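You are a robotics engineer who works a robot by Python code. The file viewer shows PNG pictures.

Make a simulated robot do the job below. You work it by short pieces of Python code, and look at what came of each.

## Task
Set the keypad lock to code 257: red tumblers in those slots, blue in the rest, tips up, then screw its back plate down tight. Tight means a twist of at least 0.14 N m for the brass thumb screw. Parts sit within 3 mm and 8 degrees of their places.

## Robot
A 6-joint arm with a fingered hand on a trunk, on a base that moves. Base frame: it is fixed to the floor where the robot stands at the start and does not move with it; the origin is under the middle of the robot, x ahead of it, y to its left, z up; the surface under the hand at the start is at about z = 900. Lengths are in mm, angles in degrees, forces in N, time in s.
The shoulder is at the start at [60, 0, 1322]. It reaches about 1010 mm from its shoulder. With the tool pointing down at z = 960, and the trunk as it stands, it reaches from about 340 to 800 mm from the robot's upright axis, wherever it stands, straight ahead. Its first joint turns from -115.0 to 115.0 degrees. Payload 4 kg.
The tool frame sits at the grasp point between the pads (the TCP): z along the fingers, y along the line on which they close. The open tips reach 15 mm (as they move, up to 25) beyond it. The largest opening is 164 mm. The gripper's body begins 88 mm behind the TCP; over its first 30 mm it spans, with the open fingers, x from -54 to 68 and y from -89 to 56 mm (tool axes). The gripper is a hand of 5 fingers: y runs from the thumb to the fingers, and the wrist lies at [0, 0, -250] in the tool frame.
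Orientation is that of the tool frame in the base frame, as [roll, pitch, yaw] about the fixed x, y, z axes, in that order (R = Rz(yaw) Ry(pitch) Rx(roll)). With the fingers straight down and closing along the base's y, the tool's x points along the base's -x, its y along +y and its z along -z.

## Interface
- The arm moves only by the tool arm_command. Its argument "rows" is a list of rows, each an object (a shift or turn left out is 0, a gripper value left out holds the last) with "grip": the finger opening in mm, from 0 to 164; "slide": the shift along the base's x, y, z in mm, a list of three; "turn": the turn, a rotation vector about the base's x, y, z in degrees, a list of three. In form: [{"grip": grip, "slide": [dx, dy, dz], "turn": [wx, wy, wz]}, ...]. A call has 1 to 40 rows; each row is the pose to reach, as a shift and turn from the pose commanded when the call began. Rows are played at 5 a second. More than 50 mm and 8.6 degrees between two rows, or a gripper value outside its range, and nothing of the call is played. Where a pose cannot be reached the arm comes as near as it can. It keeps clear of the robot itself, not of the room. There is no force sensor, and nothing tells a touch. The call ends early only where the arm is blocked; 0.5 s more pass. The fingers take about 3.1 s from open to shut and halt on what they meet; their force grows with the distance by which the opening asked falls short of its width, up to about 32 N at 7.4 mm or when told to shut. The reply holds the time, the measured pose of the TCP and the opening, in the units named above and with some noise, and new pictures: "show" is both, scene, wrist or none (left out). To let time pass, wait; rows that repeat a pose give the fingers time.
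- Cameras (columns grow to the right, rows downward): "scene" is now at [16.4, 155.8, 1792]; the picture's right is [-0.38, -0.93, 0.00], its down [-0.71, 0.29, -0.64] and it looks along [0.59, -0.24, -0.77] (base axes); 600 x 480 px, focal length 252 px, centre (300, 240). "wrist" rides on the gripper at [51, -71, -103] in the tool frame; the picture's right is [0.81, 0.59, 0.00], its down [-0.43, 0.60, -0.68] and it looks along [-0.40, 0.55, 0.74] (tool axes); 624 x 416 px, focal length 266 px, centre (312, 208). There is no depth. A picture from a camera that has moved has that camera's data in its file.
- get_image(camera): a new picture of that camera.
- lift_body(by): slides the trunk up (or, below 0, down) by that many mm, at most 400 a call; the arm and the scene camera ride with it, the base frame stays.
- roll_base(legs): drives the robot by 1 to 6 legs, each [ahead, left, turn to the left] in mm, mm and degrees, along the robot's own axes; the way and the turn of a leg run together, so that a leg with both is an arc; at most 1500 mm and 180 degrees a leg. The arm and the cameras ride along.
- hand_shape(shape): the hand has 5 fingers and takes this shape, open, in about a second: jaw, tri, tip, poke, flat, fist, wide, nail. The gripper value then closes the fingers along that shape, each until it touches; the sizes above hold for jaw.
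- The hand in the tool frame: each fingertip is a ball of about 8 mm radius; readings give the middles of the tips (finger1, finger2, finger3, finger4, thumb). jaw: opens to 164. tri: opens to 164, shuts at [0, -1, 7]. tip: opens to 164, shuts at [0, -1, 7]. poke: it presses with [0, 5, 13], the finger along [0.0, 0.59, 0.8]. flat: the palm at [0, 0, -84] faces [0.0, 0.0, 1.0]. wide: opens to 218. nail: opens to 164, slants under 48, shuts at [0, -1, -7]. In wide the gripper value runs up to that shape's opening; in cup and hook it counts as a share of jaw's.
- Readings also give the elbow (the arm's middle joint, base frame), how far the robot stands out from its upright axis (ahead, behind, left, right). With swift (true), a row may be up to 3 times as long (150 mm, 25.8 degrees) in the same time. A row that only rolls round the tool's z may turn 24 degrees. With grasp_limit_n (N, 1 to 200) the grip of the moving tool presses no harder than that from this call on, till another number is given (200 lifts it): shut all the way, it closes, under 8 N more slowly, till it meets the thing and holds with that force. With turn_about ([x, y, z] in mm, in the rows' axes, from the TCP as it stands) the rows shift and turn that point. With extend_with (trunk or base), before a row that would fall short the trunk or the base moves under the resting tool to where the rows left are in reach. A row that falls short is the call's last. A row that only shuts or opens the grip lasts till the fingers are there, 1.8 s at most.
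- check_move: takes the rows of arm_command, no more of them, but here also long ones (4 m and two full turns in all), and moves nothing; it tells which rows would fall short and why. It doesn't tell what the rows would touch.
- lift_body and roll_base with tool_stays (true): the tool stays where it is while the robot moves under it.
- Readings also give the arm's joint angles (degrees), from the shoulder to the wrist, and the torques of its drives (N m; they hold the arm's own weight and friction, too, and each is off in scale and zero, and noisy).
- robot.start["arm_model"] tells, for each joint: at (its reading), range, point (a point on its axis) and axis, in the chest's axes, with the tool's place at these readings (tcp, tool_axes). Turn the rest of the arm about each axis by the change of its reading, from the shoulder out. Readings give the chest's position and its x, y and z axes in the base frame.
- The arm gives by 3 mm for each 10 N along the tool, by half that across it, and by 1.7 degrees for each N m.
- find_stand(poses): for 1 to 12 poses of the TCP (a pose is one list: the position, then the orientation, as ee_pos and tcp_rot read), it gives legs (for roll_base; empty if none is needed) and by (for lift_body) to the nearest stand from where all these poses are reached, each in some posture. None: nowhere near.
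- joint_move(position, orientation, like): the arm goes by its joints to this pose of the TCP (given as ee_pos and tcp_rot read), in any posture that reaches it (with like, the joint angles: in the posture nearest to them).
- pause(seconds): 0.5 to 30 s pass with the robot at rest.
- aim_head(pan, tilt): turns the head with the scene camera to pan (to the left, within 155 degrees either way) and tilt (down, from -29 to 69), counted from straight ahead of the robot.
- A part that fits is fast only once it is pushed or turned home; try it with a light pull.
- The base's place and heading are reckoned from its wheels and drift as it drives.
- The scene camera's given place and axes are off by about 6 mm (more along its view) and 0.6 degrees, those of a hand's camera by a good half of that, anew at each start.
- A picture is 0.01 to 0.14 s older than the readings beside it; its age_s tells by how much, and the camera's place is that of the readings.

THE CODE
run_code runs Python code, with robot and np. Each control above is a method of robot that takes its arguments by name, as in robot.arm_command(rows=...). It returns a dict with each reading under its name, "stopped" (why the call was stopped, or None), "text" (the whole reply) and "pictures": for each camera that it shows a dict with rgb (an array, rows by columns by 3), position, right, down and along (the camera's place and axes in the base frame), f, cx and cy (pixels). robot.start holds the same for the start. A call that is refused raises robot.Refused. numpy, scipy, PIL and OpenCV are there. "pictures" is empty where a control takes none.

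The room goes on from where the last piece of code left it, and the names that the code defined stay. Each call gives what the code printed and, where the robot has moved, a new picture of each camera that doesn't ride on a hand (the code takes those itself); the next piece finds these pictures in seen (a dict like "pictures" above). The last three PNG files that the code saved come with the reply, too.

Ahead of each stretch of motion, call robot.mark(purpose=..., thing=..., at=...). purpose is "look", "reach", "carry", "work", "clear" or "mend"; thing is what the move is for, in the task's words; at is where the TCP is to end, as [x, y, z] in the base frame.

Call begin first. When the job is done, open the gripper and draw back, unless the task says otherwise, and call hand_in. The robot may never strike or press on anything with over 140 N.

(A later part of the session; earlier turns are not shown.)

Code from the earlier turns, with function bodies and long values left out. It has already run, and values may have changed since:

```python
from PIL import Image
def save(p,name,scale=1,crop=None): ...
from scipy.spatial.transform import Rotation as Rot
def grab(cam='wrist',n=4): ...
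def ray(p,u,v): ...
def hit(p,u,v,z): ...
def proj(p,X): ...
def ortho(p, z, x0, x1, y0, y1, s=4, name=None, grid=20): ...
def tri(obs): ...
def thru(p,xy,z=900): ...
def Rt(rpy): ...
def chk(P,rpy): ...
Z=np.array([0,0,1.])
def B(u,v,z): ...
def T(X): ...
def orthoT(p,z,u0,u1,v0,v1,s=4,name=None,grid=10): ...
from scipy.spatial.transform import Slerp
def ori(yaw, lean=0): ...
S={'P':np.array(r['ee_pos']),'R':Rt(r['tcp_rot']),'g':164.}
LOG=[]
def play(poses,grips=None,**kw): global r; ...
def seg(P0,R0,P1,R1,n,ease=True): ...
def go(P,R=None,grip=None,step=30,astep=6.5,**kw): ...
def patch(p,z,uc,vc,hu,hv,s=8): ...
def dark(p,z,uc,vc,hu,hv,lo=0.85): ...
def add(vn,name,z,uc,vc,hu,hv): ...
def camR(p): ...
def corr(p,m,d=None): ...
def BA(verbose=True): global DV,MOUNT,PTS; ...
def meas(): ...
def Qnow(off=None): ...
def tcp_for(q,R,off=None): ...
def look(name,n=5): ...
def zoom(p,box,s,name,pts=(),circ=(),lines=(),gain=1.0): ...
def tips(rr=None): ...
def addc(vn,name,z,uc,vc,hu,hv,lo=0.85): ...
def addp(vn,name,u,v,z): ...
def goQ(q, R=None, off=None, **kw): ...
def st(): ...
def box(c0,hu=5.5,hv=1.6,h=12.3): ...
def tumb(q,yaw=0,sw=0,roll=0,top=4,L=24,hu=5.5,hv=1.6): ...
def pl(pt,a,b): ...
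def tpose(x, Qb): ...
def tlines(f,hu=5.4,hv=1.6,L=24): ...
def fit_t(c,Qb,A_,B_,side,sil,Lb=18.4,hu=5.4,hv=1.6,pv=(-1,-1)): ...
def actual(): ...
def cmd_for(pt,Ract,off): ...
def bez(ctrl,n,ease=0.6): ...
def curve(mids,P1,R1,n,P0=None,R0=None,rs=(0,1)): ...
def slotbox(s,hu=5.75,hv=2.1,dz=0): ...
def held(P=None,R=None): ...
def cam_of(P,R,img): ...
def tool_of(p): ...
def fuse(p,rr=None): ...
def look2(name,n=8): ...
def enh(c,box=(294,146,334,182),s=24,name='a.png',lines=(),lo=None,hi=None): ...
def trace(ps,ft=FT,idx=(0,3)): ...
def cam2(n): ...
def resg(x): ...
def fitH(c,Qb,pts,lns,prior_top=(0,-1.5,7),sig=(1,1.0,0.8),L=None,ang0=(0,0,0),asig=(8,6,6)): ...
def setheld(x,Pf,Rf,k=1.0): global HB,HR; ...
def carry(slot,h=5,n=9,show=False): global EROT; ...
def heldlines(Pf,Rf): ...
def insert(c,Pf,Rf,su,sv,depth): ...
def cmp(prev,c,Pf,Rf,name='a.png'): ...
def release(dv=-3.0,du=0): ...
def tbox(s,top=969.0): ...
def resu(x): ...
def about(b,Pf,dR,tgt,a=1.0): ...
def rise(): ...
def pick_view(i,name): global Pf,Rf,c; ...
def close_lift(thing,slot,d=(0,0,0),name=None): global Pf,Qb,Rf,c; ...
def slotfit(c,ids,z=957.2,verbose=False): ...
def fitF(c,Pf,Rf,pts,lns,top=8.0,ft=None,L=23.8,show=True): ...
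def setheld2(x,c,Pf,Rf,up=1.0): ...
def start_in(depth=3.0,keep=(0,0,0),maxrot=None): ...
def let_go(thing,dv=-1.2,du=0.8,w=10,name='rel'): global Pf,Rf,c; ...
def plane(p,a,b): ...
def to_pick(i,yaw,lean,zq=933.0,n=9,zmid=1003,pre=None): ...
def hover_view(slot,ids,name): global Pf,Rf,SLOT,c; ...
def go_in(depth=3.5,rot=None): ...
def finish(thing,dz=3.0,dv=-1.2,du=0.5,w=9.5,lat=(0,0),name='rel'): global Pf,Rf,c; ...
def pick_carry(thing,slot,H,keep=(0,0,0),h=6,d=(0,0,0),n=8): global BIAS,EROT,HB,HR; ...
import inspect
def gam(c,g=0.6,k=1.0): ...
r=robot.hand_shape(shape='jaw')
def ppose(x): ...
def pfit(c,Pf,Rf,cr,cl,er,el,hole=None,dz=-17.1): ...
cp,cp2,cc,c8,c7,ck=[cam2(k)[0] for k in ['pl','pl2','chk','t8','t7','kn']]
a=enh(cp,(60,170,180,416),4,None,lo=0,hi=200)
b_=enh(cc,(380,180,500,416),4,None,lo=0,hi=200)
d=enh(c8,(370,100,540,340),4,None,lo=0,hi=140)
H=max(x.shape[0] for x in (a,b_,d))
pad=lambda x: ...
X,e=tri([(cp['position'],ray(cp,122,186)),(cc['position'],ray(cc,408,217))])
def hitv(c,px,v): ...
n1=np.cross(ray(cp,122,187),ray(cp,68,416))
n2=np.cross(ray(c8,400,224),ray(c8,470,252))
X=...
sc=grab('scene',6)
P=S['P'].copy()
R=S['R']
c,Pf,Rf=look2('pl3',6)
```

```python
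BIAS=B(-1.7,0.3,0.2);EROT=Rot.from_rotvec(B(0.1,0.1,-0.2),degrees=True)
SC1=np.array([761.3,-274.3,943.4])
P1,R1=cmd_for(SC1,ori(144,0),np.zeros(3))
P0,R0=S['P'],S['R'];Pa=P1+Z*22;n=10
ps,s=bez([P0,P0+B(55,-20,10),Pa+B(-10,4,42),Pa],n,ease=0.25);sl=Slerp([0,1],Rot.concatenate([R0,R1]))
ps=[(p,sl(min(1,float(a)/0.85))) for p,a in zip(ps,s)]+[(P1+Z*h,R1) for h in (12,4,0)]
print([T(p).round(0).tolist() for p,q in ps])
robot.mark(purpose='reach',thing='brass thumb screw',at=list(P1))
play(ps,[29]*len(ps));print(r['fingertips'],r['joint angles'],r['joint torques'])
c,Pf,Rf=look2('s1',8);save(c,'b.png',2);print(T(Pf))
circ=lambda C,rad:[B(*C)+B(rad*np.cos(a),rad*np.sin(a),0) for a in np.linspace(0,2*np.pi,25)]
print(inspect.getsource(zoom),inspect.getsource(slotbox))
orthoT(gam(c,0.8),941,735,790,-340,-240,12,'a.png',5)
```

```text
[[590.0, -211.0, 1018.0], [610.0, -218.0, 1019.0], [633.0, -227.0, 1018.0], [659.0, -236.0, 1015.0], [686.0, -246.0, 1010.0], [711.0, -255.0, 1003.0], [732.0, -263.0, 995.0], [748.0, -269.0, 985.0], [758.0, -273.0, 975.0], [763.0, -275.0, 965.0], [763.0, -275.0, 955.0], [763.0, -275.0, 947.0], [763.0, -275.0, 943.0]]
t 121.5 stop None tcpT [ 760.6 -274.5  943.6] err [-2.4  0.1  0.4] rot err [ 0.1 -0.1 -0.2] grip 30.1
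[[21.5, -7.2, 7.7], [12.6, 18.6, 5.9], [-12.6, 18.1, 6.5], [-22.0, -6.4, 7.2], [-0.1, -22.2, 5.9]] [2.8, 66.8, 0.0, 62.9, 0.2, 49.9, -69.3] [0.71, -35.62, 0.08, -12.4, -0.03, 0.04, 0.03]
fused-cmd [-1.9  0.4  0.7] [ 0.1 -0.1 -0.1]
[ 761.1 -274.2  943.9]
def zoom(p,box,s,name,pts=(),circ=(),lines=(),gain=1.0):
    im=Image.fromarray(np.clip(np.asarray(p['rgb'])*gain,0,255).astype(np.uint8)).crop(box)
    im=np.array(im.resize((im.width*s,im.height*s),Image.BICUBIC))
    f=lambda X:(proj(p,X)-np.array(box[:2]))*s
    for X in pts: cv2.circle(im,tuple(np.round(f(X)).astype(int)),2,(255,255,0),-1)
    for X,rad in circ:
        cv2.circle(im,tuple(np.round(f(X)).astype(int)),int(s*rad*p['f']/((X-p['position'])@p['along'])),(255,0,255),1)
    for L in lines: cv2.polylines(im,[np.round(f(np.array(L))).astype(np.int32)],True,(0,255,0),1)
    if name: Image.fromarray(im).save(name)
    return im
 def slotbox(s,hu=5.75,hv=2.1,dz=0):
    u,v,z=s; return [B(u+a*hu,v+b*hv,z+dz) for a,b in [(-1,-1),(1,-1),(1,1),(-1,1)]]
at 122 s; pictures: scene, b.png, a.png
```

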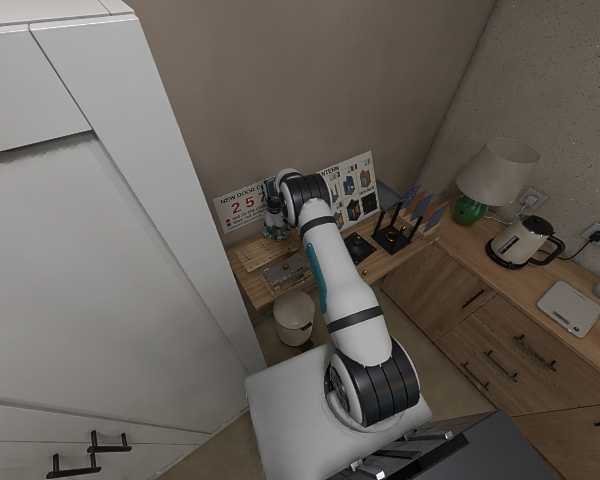

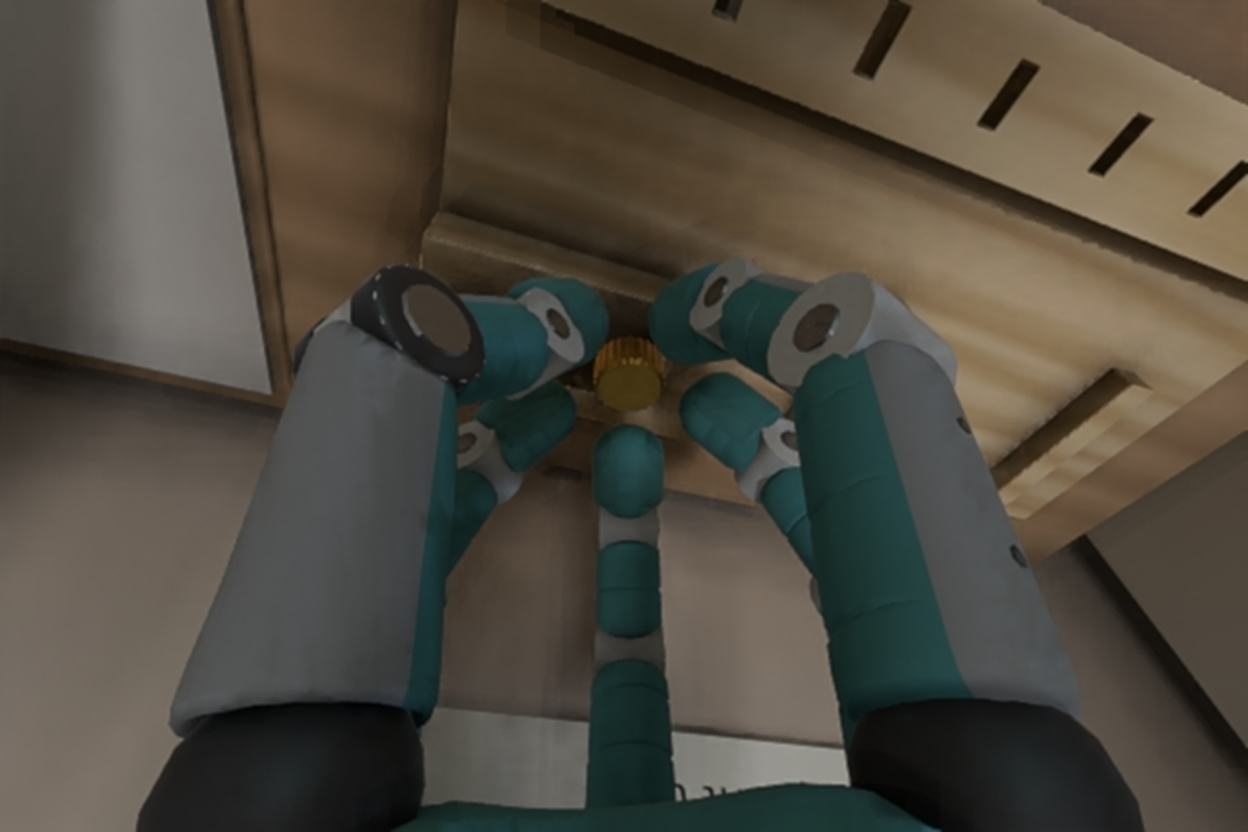

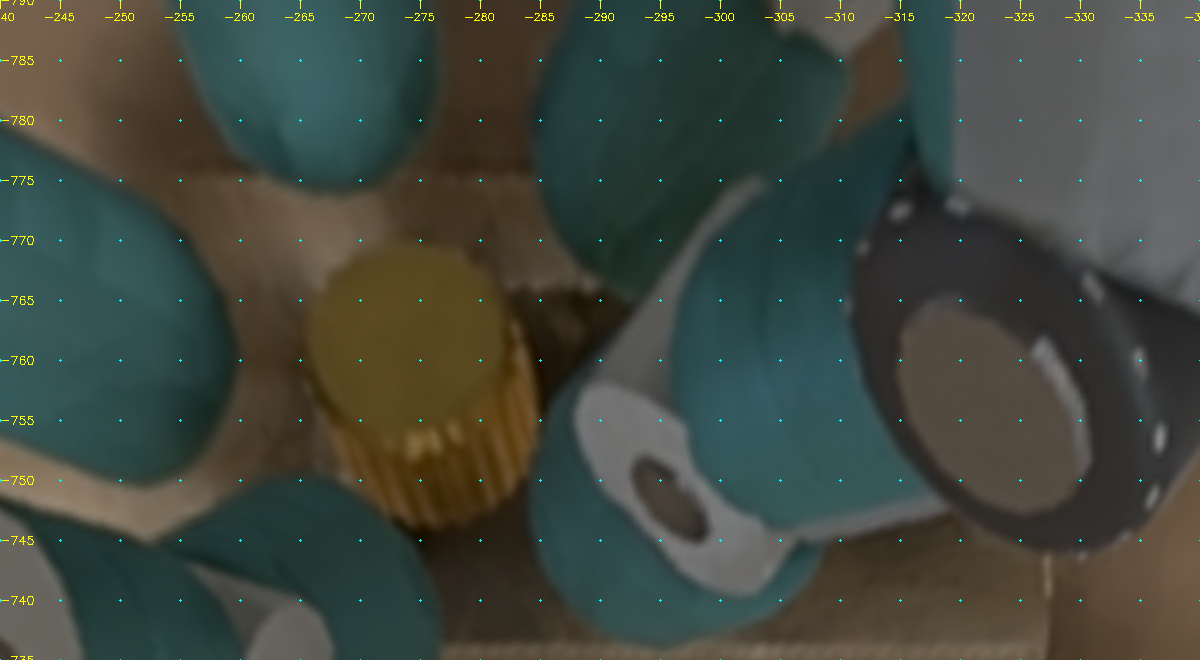

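```python
P=S['P']+B(0.3,0.1,-0.8);R=S['R']
BIAS=B(-1.6,0.2,0.8);EROT=Rot.from_rotvec(B(0.05,0.05,-0.1),degrees=True)
HR_=np.array([573.7,-272.1]);
P1,R1=cmd_for([*HR_,1010],ori(231,0),np.zeros(3))
lift=[(P+Z*z,R) for z in (4,13,26)]
P0=lift[-1][0];n=11
ps,s=bez([P0,P0+B(-10,0,62),P1+B(25,0,30),P1],n,ease=0.25);sl=Slerp([0,1],Rot.concatenate([R,R1]))
ps=[(p,sl((i+1)/n)) for i,p in enumerate(ps)]
for p,q in ps: print(T(p).round(0),T(p+q.apply([68,-89,-100])).round(0))
robot.mark(purpose='carry',thing='brass thumb screw',at=list(P1-Z*14))
play([(P,R)]+[(P,R)]+lift+ps,[None]+[6]*(1+len(lift)+len(ps)),grasp_limit_n=20);print(r['fingertips'],r['joint angles'],r['joint torques'])
c,Pf,Rf=look2('s1h',10);save(c,'b.png',2);print(T(Pf))
ax=[Pf+Rf.apply([0,0,z]) for z in (10,40)]
enh(c,(290,130,340,190),16,'a.png',lines=[circ([*HR_,973.7],3.1),ax])
```

```text
[ 759. -274.  981.] [ 657. -321. 1081.]
[ 749. -274.  994.] [ 654. -335. 1094.]
[ 733. -274. 1005.] [ 648. -347. 1105.]
[ 712. -274. 1014.] [ 638. -358. 1114.]
[ 688. -274. 1021.] [ 626. -367. 1121.]
[ 662. -273. 1025.] [ 613. -374. 1125.]
[ 636. -273. 1026.] [ 602. -379. 1126.]
[ 614. -273. 1024.] [ 594. -383. 1124.]
[ 596. -272. 1020.] [ 592. -384. 1121.]
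[ 583. -272. 1015.] [ 594. -384. 1115.]
[ 575. -272. 1009.] [ 602. -381. 1109.]
t 125.7 stop None tcpT [ 573.  -271.6 1011.3] err [-2.3  0.7  2.1] rot err [ 0.2  0.2 -0.1] grip 14.7
[[12.6, -5.1, 6.0], [8.2, 11.3, 6.1], [-8.1, 10.6, 4.3], [-13.2, -3.6, 6.1], [-0.1, -13.5, 5.9]] [8.3, 37.3, 0.0, 109.7, 0.2, 33.1, -161.7] [0.67, -25.82, 0.27, -10.38, -0.04, 0.05, 0.05]
fused-cmd [-2.1  1.1  1.5] [ 0.2  0.2 -0.1]
[ 573.2 -271.2 1010.7]
at 126 s; pictures: scene, b.png, a.png
```

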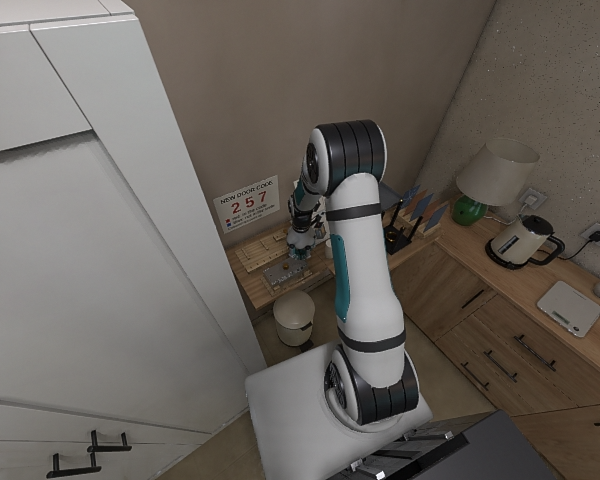

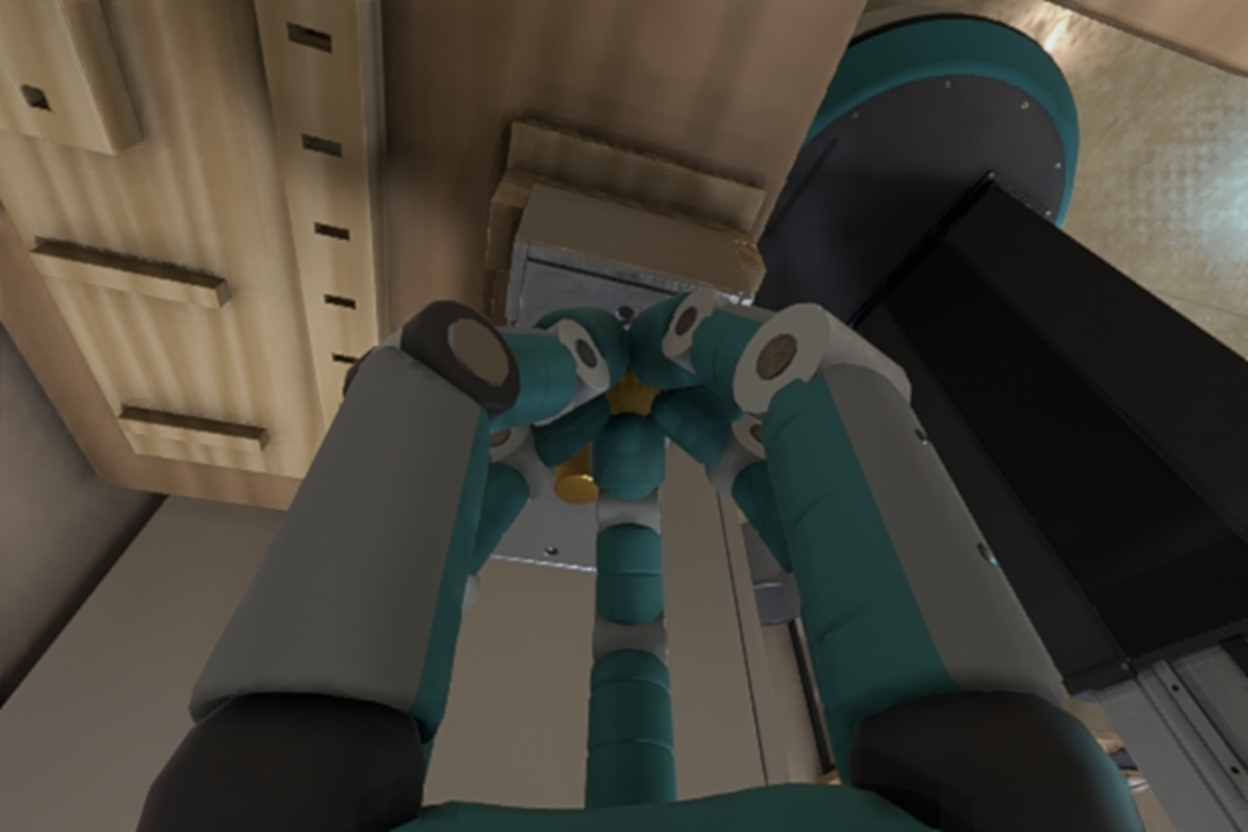

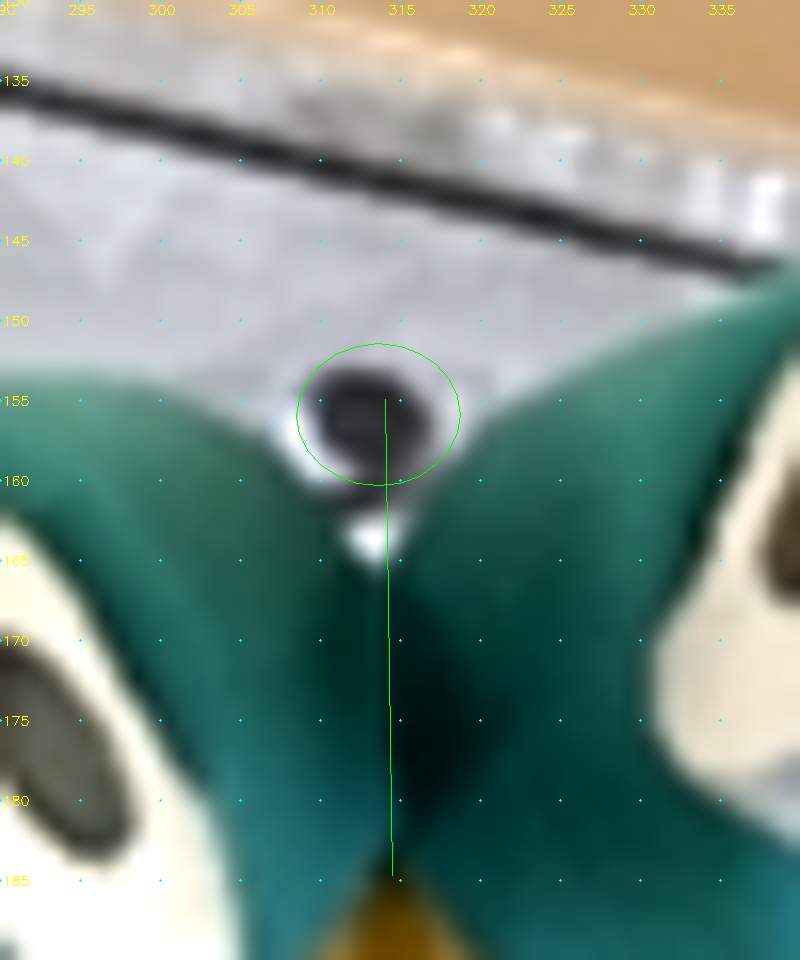

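```python
for z in (973.2,973.7,974.2):
    print(z,[T(hit(c,*px,z)).round(1).tolist() for px in [(312.8,157.3),(312.8,152.8),(312.8,161.8),(300,138.7),(330,145.3)]])
print('axis at plate',T(Pf+Rf.apply([0,0,37])))
for z in (926,928,930,932): print(z,T(hit(c,17.8,48.7,z)).round(1))
a=orthoT(gam(c,0.8),973.7,530,620,-300,-255,12,None,5);b_=orthoT(gam(c,0.8),928,735,780,-300,-240,12,None,5)
c4=cam2('pl2')[0];d=enh(c4,(235,255,285,310),12,None,lo=20,hi=160)
W=np.zeros((1080,540+720,3),np.uint8);W[:1080,:540]=a;W[:540,540:]=b_;W[540:,540:1140]=d[:540];Image.fromarray(W).save('a.png')
enh(gam(c,0.6),(296,178,334,215),24,'b.png',lo=20,hi=150,lines=[[Pf+Rf.apply([9*np.cos(a),9*np.sin(a),2]) for a in np.linspace(0,6.3,30)]])
```

```text
973.2 [[573.9, -270.8, 973.2], [574.7, -273.8, 973.2], [573.0, -267.6, 973.2], [584.2, -280.9, 973.2], [566.1, -281.2, 973.2]]
973.7 [[573.9, -271.1, 973.7], [574.7, -274.1, 973.7], [573.1, -267.9, 973.7], [584.3, -281.2, 973.7], [566.2, -281.5, 973.7]]
974.2 [[574.0, -271.4, 974.2], [574.8, -274.4, 974.2], [573.2, -268.3, 974.2], [584.3, -281.5, 974.2], [566.4, -281.8, 974.2]]
axis at plate [ 573.1 -271.1  973.7]
926 [ 761.6 -271.4  926. ]
928 [ 759.8 -272.3  928. ]
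930 [ 758.1 -273.2  930. ]
932 [ 756.3 -274.1  932. ]
at 126 s; pictures: a.png, b.png
```

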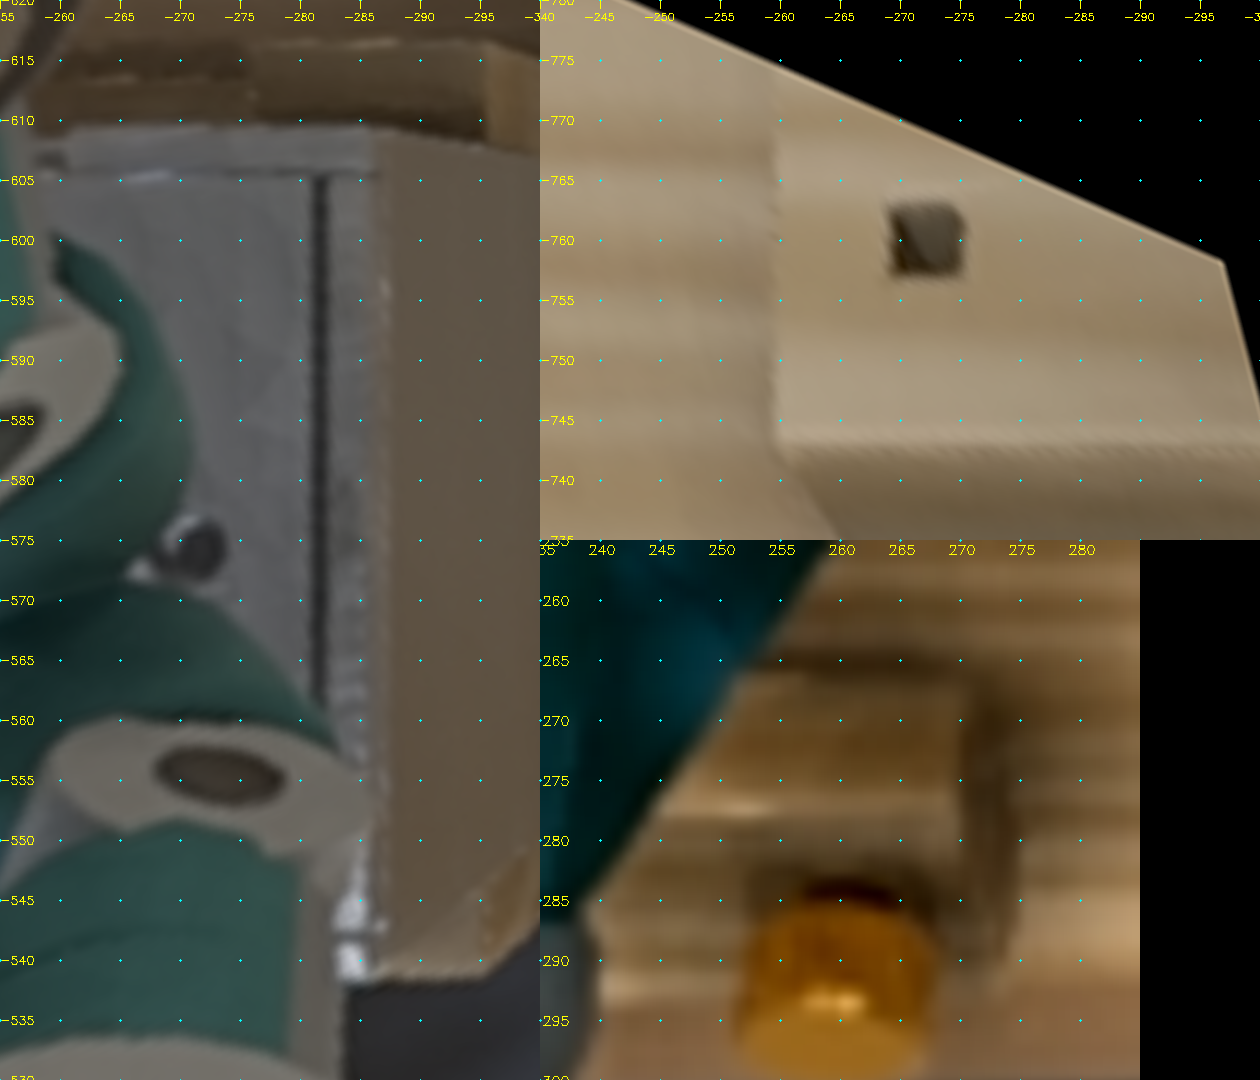

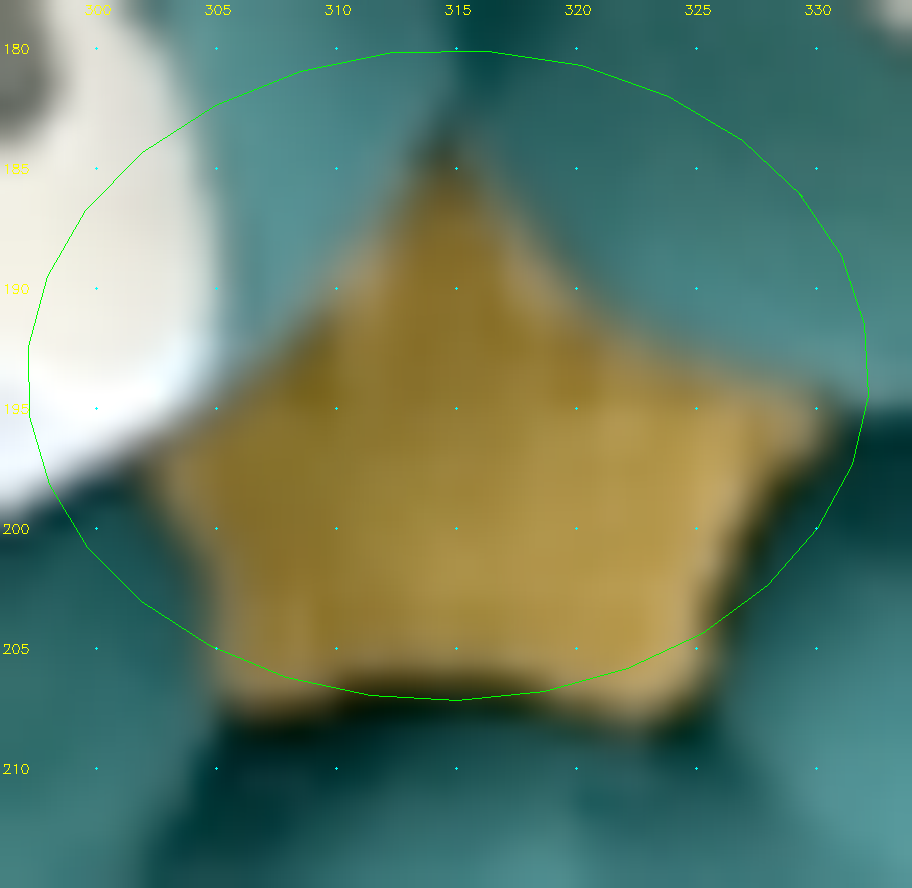

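```python
def rd(n=8):
    rs=[robot.get_image(camera='wrist') for i in range(n)]
    return rs
tq0=np.array(r['joint torques'])
P=S['P']+B(0.7,0,0);R=S['R'];z0=Pf[2]
play([(P+Z*(z-z0),R) for z in (1005,1000.5,998,996)]);print(r['fingertips'],np.array(r['joint torques'])-tq0)
q=rd(1)[0];print(q.keys());print(q['text'][:300])
c,Pf,Rf=look2('s1i',10);save(c,'b.png',2);print(T(Pf))
a=enh(c,(290,140,340,215),14,None,lines=[circ([*HR_,973.7],3.1)]);b_=enh(gam(c,0.6),(290,140,340,215),14,None,lo=20,hi=150,lines=[[Pf+Rf.apply([9*np.cos(a),9*np.sin(a),0]) for a in np.linspace(0,6.3,30)]])
Image.fromarray(np.hstack([a,b_])).save('a.png')
print([T(hit(c,*px,973.7)).round(1).tolist() for px in [(312.8,157.3)]])
```

```text
t 126.8 stop None tcpT [ 574.8 -272.5  994.1] err [-1.2 -0.2 -0.4] rot err [ 0.2  0.2 -0.3] grip 14.7
[[12.6, -5.1, 6.0], [8.2, 11.3, 6.1], [-8.1, 10.6, 4.3], [-13.2, -3.6, 6.1], [-0.1, -13.5, 5.9]] [-0.1 -0.  -0.3  0.6  0.  -0.1  0. ]
dict_keys(['stopped', 'text', 'taken', 'pictures'])
taken
fused-cmd [-2.2 -0.3  0.4] [ 0.2  0.2 -0.3]
[ 573.8 -272.6  995. ]
[[577.1, -281.9, 973.7]]
at 127 s; pictures: scene, b.png, a.png
```

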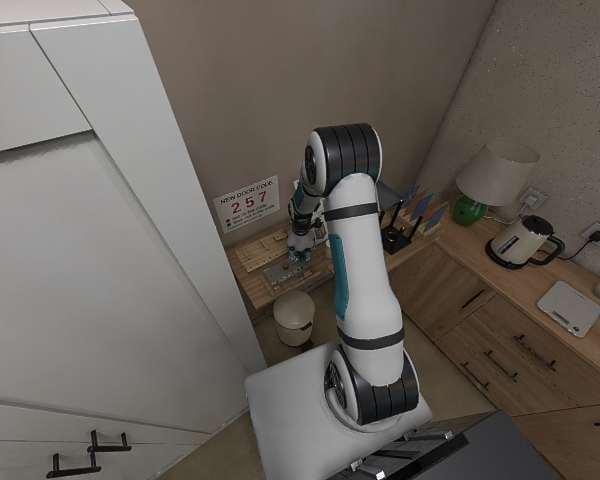

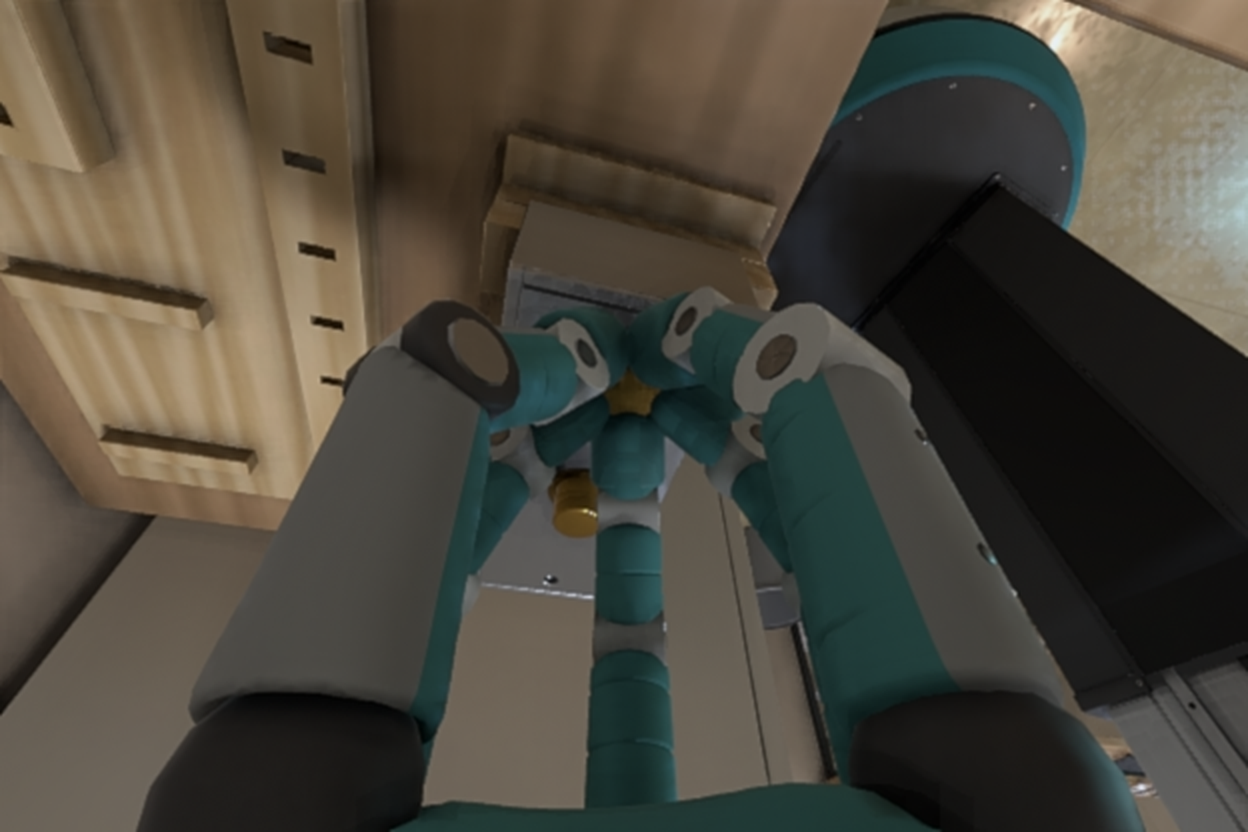

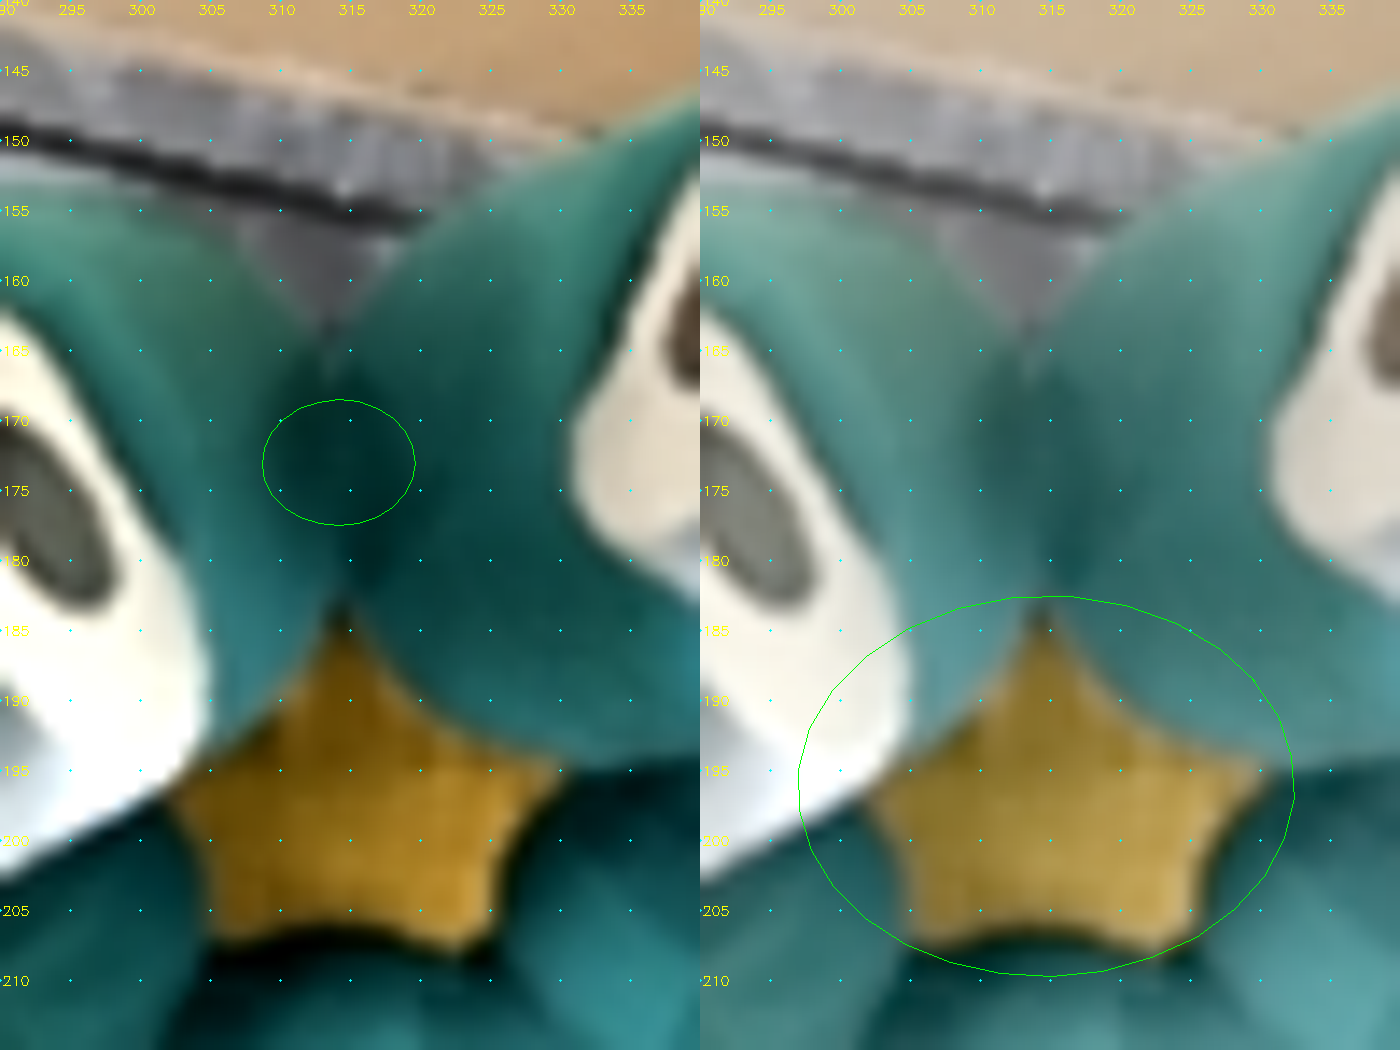

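```python
g=[T(hit(c,*px,973.7)) for px in [(292,149.7),(315,155.0)]];print(np.round(g,1),'axis',T(Pf+Rf.apply([0,0,21])))
dv=(g[0][1]+g[1][1])/2+10.1-T(Pf+Rf.apply([0,0,21]))[1];print('dv',dv)
tq1=np.array(r['joint torques'])
P=S['P'].copy();R=S['R']
play([(P+B(0,np.clip(dv,-0.7,0.7),-1.5),R),(P+B(0,np.clip(dv,-0.7,0.7),-3),R)]);print(r['fingertips'],np.array(r['joint torques'])-tq1)
c,Pf,Rf=look2('s1j',10);print(T(Pf))
a=enh(c,(290,140,340,215),14,None,lines=[circ([*HR_,973.7],3.1)]);b_=enh(gam(c,0.6),(290,140,340,215),14,None,lo=20,hi=150,lines=[[Pf+Rf.apply([9*np.cos(a),9*np.sin(a),0]) for a in np.linspace(0,6.3,30)]])
Image.fromarray(np.hstack([a,b_])).save('a.png')
```

```text
[[ 588.9 -283.7  973.7]
 [ 576.3 -283.6  973.7]] axis [ 573.7 -272.5  974. ]
dv -1.0463920011426922
t 127.6 stop None tcpT [ 573.  -273.1  992.6] err [-3.  -0.1  1.1] rot err [ 0.2  0.2 -0.3] grip 14.7
[[12.6, -5.1, 6.0], [8.2, 11.3, 6.1], [-7.5, 10.7, 6.3], [-13.2, -3.6, 6.1], [-0.1, -13.5, 5.9]] [ 0.3  0.2  0.2 -0.9 -0.  -0.1 -0. ]
fused-cmd [-2.3 -0.7  0.8] [ 0.2  0.2 -0.3]
[ 573.7 -273.7  992.3]
at 128 s; pictures: scene, a.png
```

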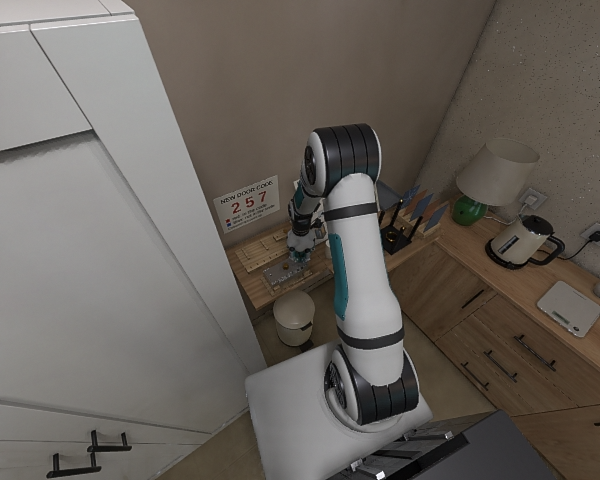

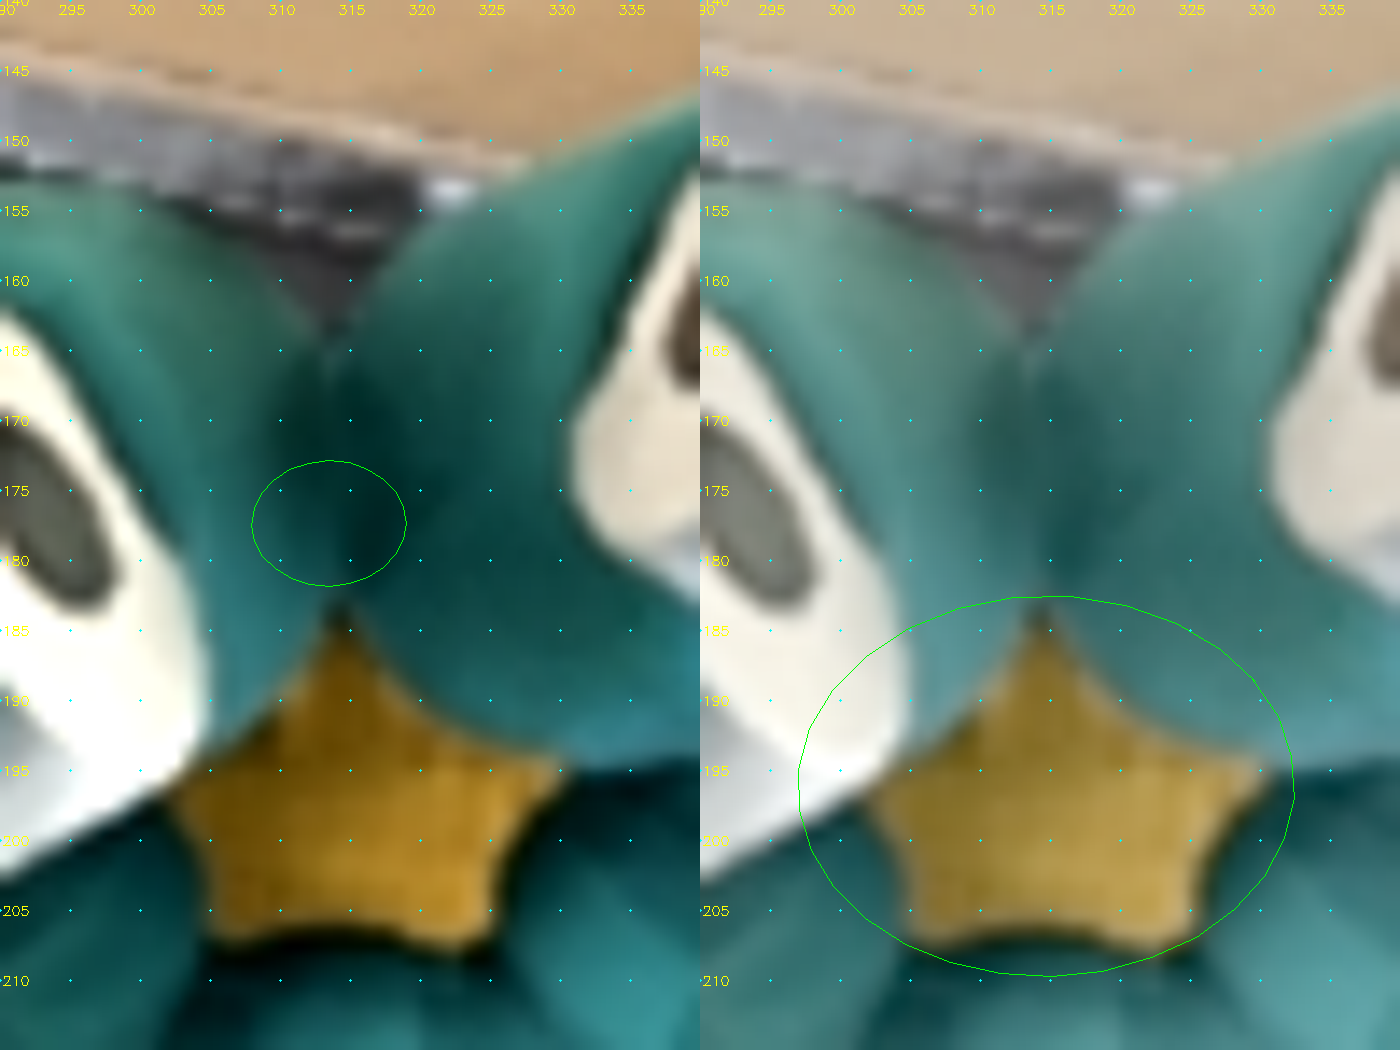

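```python
tq2=np.array(r['joint torques']);print(tq0,tq1,tq2)
P=S['P'].copy();R=S['R']
play([(P+B(0,0.3,-1.5),R),(P+B(0,0.3,-2.5),R)]);print(r['fingertips'],np.array(r['joint torques'])-(tq0+tq1+tq2)/3)
c,Pf,Rf=look2('s1k',10);print(T(Pf))
a=enh(c,(290,140,340,215),14,None,lines=[circ([*HR_,973.7],3.1)]);b_=enh(gam(c,0.6),(290,140,340,215),14,None,lo=20,hi=150,lines=[[Pf+Rf.apply([9*np.cos(a),9*np.sin(a),0]) for a in np.linspace(0,6.3,30)]])
Image.fromarray(np.hstack([a,b_])).save('a.png')
```

```text
[  0.7 -25.8   0.3 -10.4  -0.    0.1   0.1] [  0.6 -25.9  -0.1  -9.8  -0.   -0.    0.1] [  0.9 -25.6   0.1 -10.7  -0.1  -0.2   0. ]
t 128.4 stop None tcpT [ 573.6 -272.6  991.7] err [-2.4  0.1  2.7] rot err [ 0.2  0.2 -0.3] grip 14.7
[[12.9, -3.6, 6.2], [8.2, 11.3, 6.1], [-7.5, 10.7, 6.3], [-13.2, -3.6, 6.1], [-0.1, -13.5, 5.9]] [-0.1  0.8 -0.2 -0.9 -0.2 -0.6  0.1]
fused-cmd [-2.1  1.   2.4] [ 0.2  0.2 -0.3]
[ 573.9 -271.7  991.5]
at 128 s; pictures: scene, a.png
```

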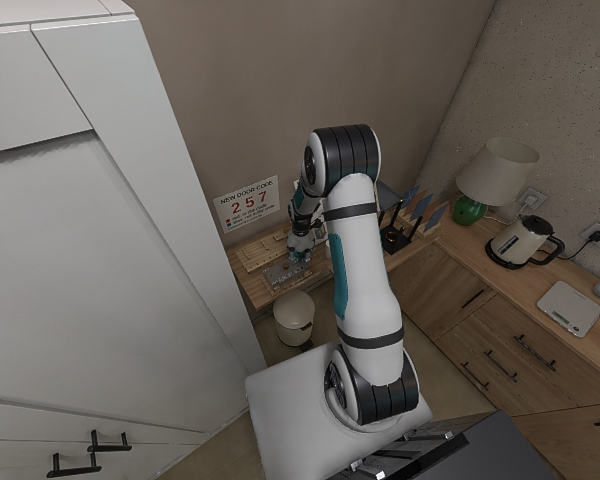

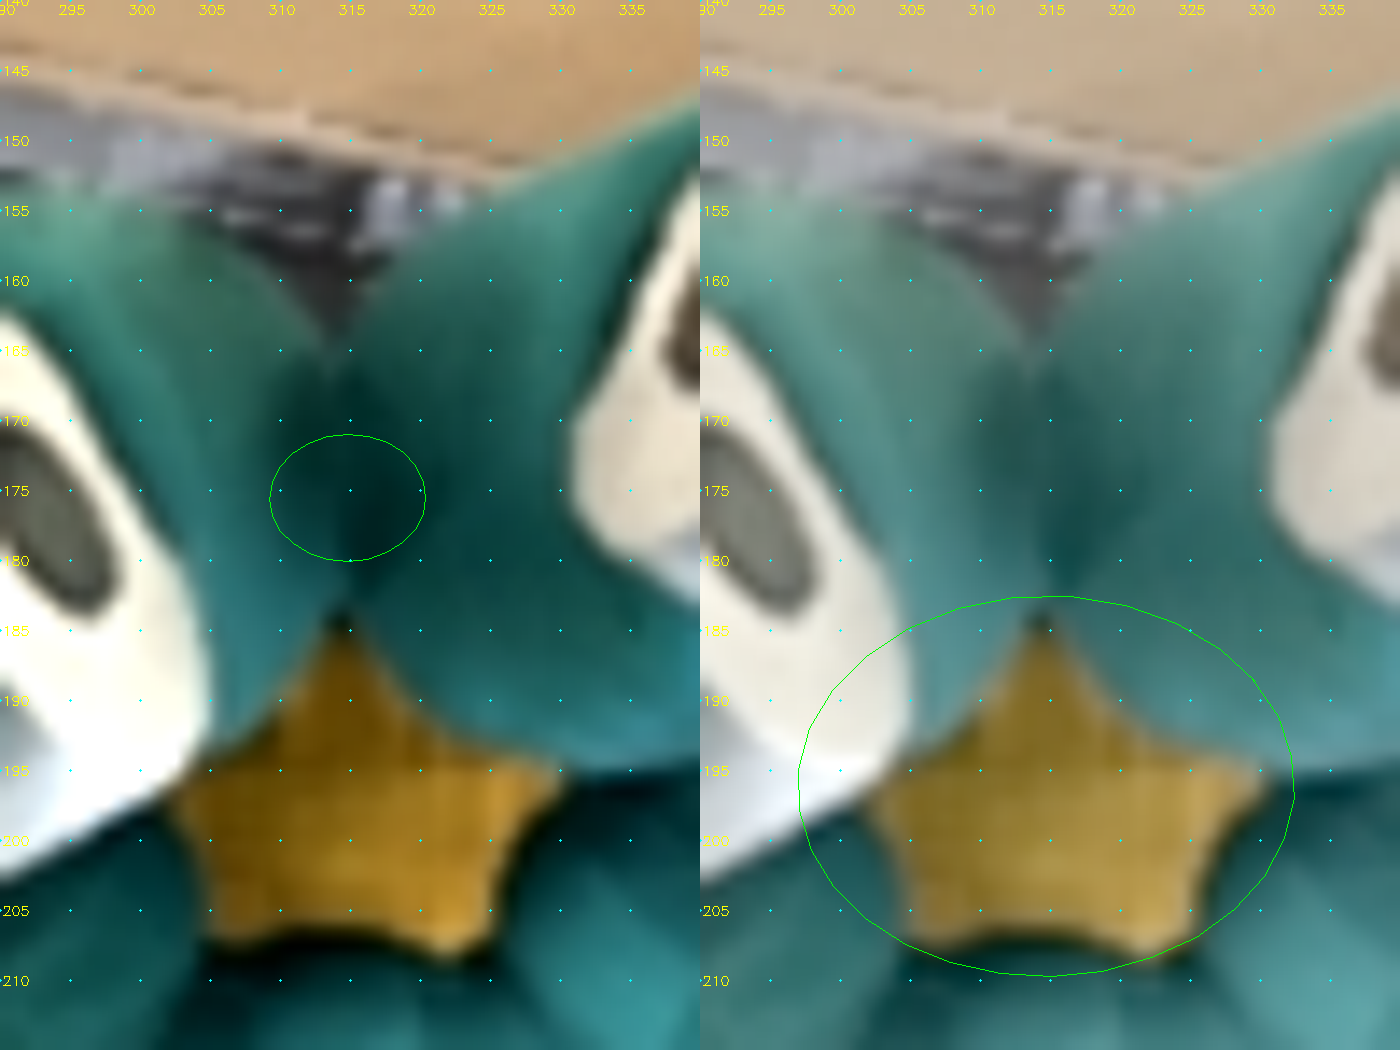

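```python
def roll(deg,d=(0,0,0),step=23.5):
    n=int(np.ceil(abs(deg)/step));P,R=S['P'].copy(),S['R']
    return [(P+B(*d)*(i+1)/n,R*Rot.from_euler('z',deg*(i+1)/n,degrees=True)) for i in range(n)]
def rep(): print('j7',r['joint angles'][6],'tq',r['joint torques'],'tips',np.array(r['fingertips']).round(1).tolist())
ps=roll(322,(-0.4,0,-0.6))
print([np.round((q*S['R'].inv()).as_rotvec(degrees=True),1).tolist() for p,q in ps][5:10])
rows=[{'slide':[float(a) for a in p-S['P']],'turn':[float(a) for a in (q*S['R'].inv()).as_rotvec(degrees=True)]} for p,q in ps]
print(robot.check_move(rows=rows)['text'])
```

```text
[[0.1, -0.1, -138.0], [0.2, -0.1, -161.0], [-0.2, 0.1, 176.0], [-0.2, 0.1, 153.0], [-0.1, 0.1, 130.0]]
would fall short: row 8, 9, 10, 11, 12, 13, 14 (row 8: joint 6 at its end (1 is at the shoulder); short by 2.0 mm and 161.0 degrees; another posture of the arm reaches the last pose; with extend_with the robot looks for a place from which the rows are in reach)
fingertips at the last pose, as now bent (base frame): [[625.0, -155.0, 983.0], [610.0, -154.0, 983.0], [606.0, -138.0, 983.0], [620.0, -130.0, 983.0], [633.0, -141.0, 983.0]]
at 128 s; pictures: scene
```

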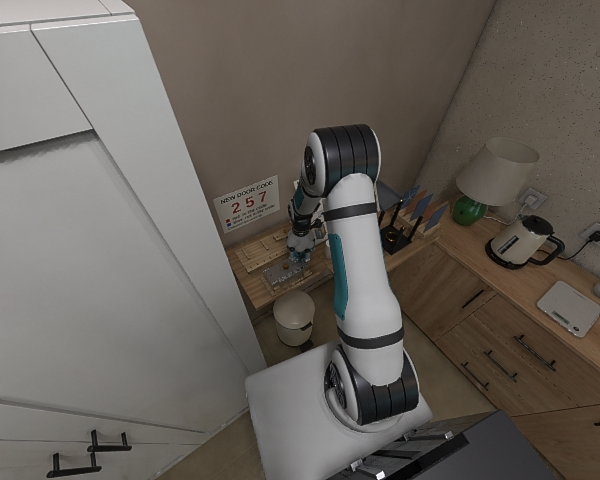

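```python
def rollrows(deg,d=(0,0,0),step=23.5,pre=(),grip=None):
    n=int(np.ceil(abs(deg)/step));ax=S['R'].apply([0,0,1])
    rows=list(pre)+[{'slide':[float(a) for a in B(*d)*(i+1)/n],'turn':[float(a) for a in ax*deg*(i+1)/n]} for i in range(n)]
    if grip is not None:
        for w in rows: w.setdefault('grip',float(grip))
    return rows
def doroll(deg,d=(0,0,0),step=23.5,pre=(),grip=None,**kw):
    global r
    r=robot.arm_command(rows=rollrows(deg,d,step,pre,grip),**kw);LOG.append(r)
    S['P']=S['P']+B(*d);S['R']=S['R']*Rot.from_euler('z',deg,degrees=True)
    e=(Rt(r['tcp_rot'])*S['R'].inv()).as_rotvec(degrees=True)
    print('t',r['t'],'stop',r['stopped'],'tcpT',T(r['ee_pos']),'err',T(np.array(r['ee_pos'])-S['P']),'rot err',T(e),'grip',r['grip_width']);rep()
    if r['stopped']: print(r['text'])
print(robot.check_move(rows=rollrows(322,(-0.4,0,-0.6)))['text'])
```

```text
every row is in reach
fingertips at the last pose, as now bent (base frame): [[625.0, -155.0, 983.0], [610.0, -154.0, 983.0], [606.0, -138.0, 983.0], [620.0, -130.0, 983.0], [633.0, -141.0, 983.0]]
at 128 s; pictures: scene
```

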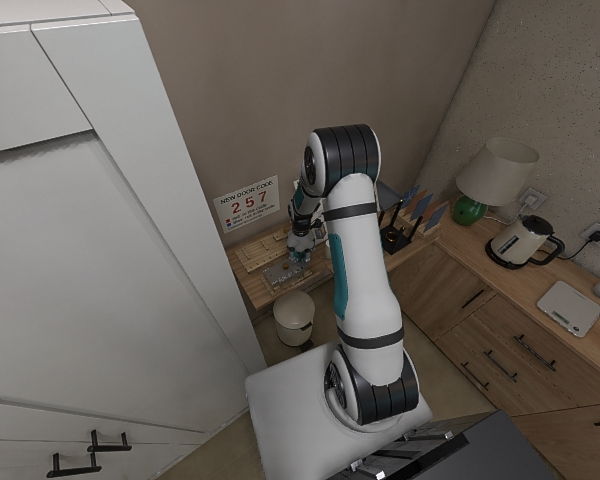

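```python
robot.mark(purpose='work',thing='brass thumb screw',at=list(S['P']-Z*1))
doroll(322,(-0.4,0,-0.6),grasp_limit_n=16)
c,Pf,Rf=look2('s1l',10);print(T(Pf));save(c,'b.png',2)
def hv(c,Pf,Rf,H,name='a.png'):
    a=enh(c,(285,140,345,220),12,None,lines=[circ([*H,973.7],3.1)]);b_=enh(gam(c,0.6),(285,140,345,220),12,None,lo=20,hi=150,lines=[[Pf+Rf.apply([9*np.cos(a),9*np.sin(a),0]) for a in np.linspace(0,6.3,30)]])
    Image.fromarray(np.hstack([a,b_])).save(name)
hv(c,Pf,Rf,HR_)
```

```text
t 131.7 stop None tcpT [ 572.3 -272.   990.2] err [-3.3  0.7  1.8] rot err [ 0.1 -0.2 -0.6] grip 15.0
j7 160.6 tq [1.26, -24.44, 0.29, -11.57, 0.01, -0.77, 0.04] tips [[13.0, -5.1, 6.2], [9.2, 10.2, 6.1], [-7.5, 10.7, 6.3], [-13.2, -3.6, 6.1], [-0.1, -13.5, 5.9]]
fused-cmd [-2.7  0.5  1.9] [ 0.2 -0.1 -0.6]
[ 572.9 -272.2  990.3]
at 132 s; pictures: scene, b.png, a.png
```

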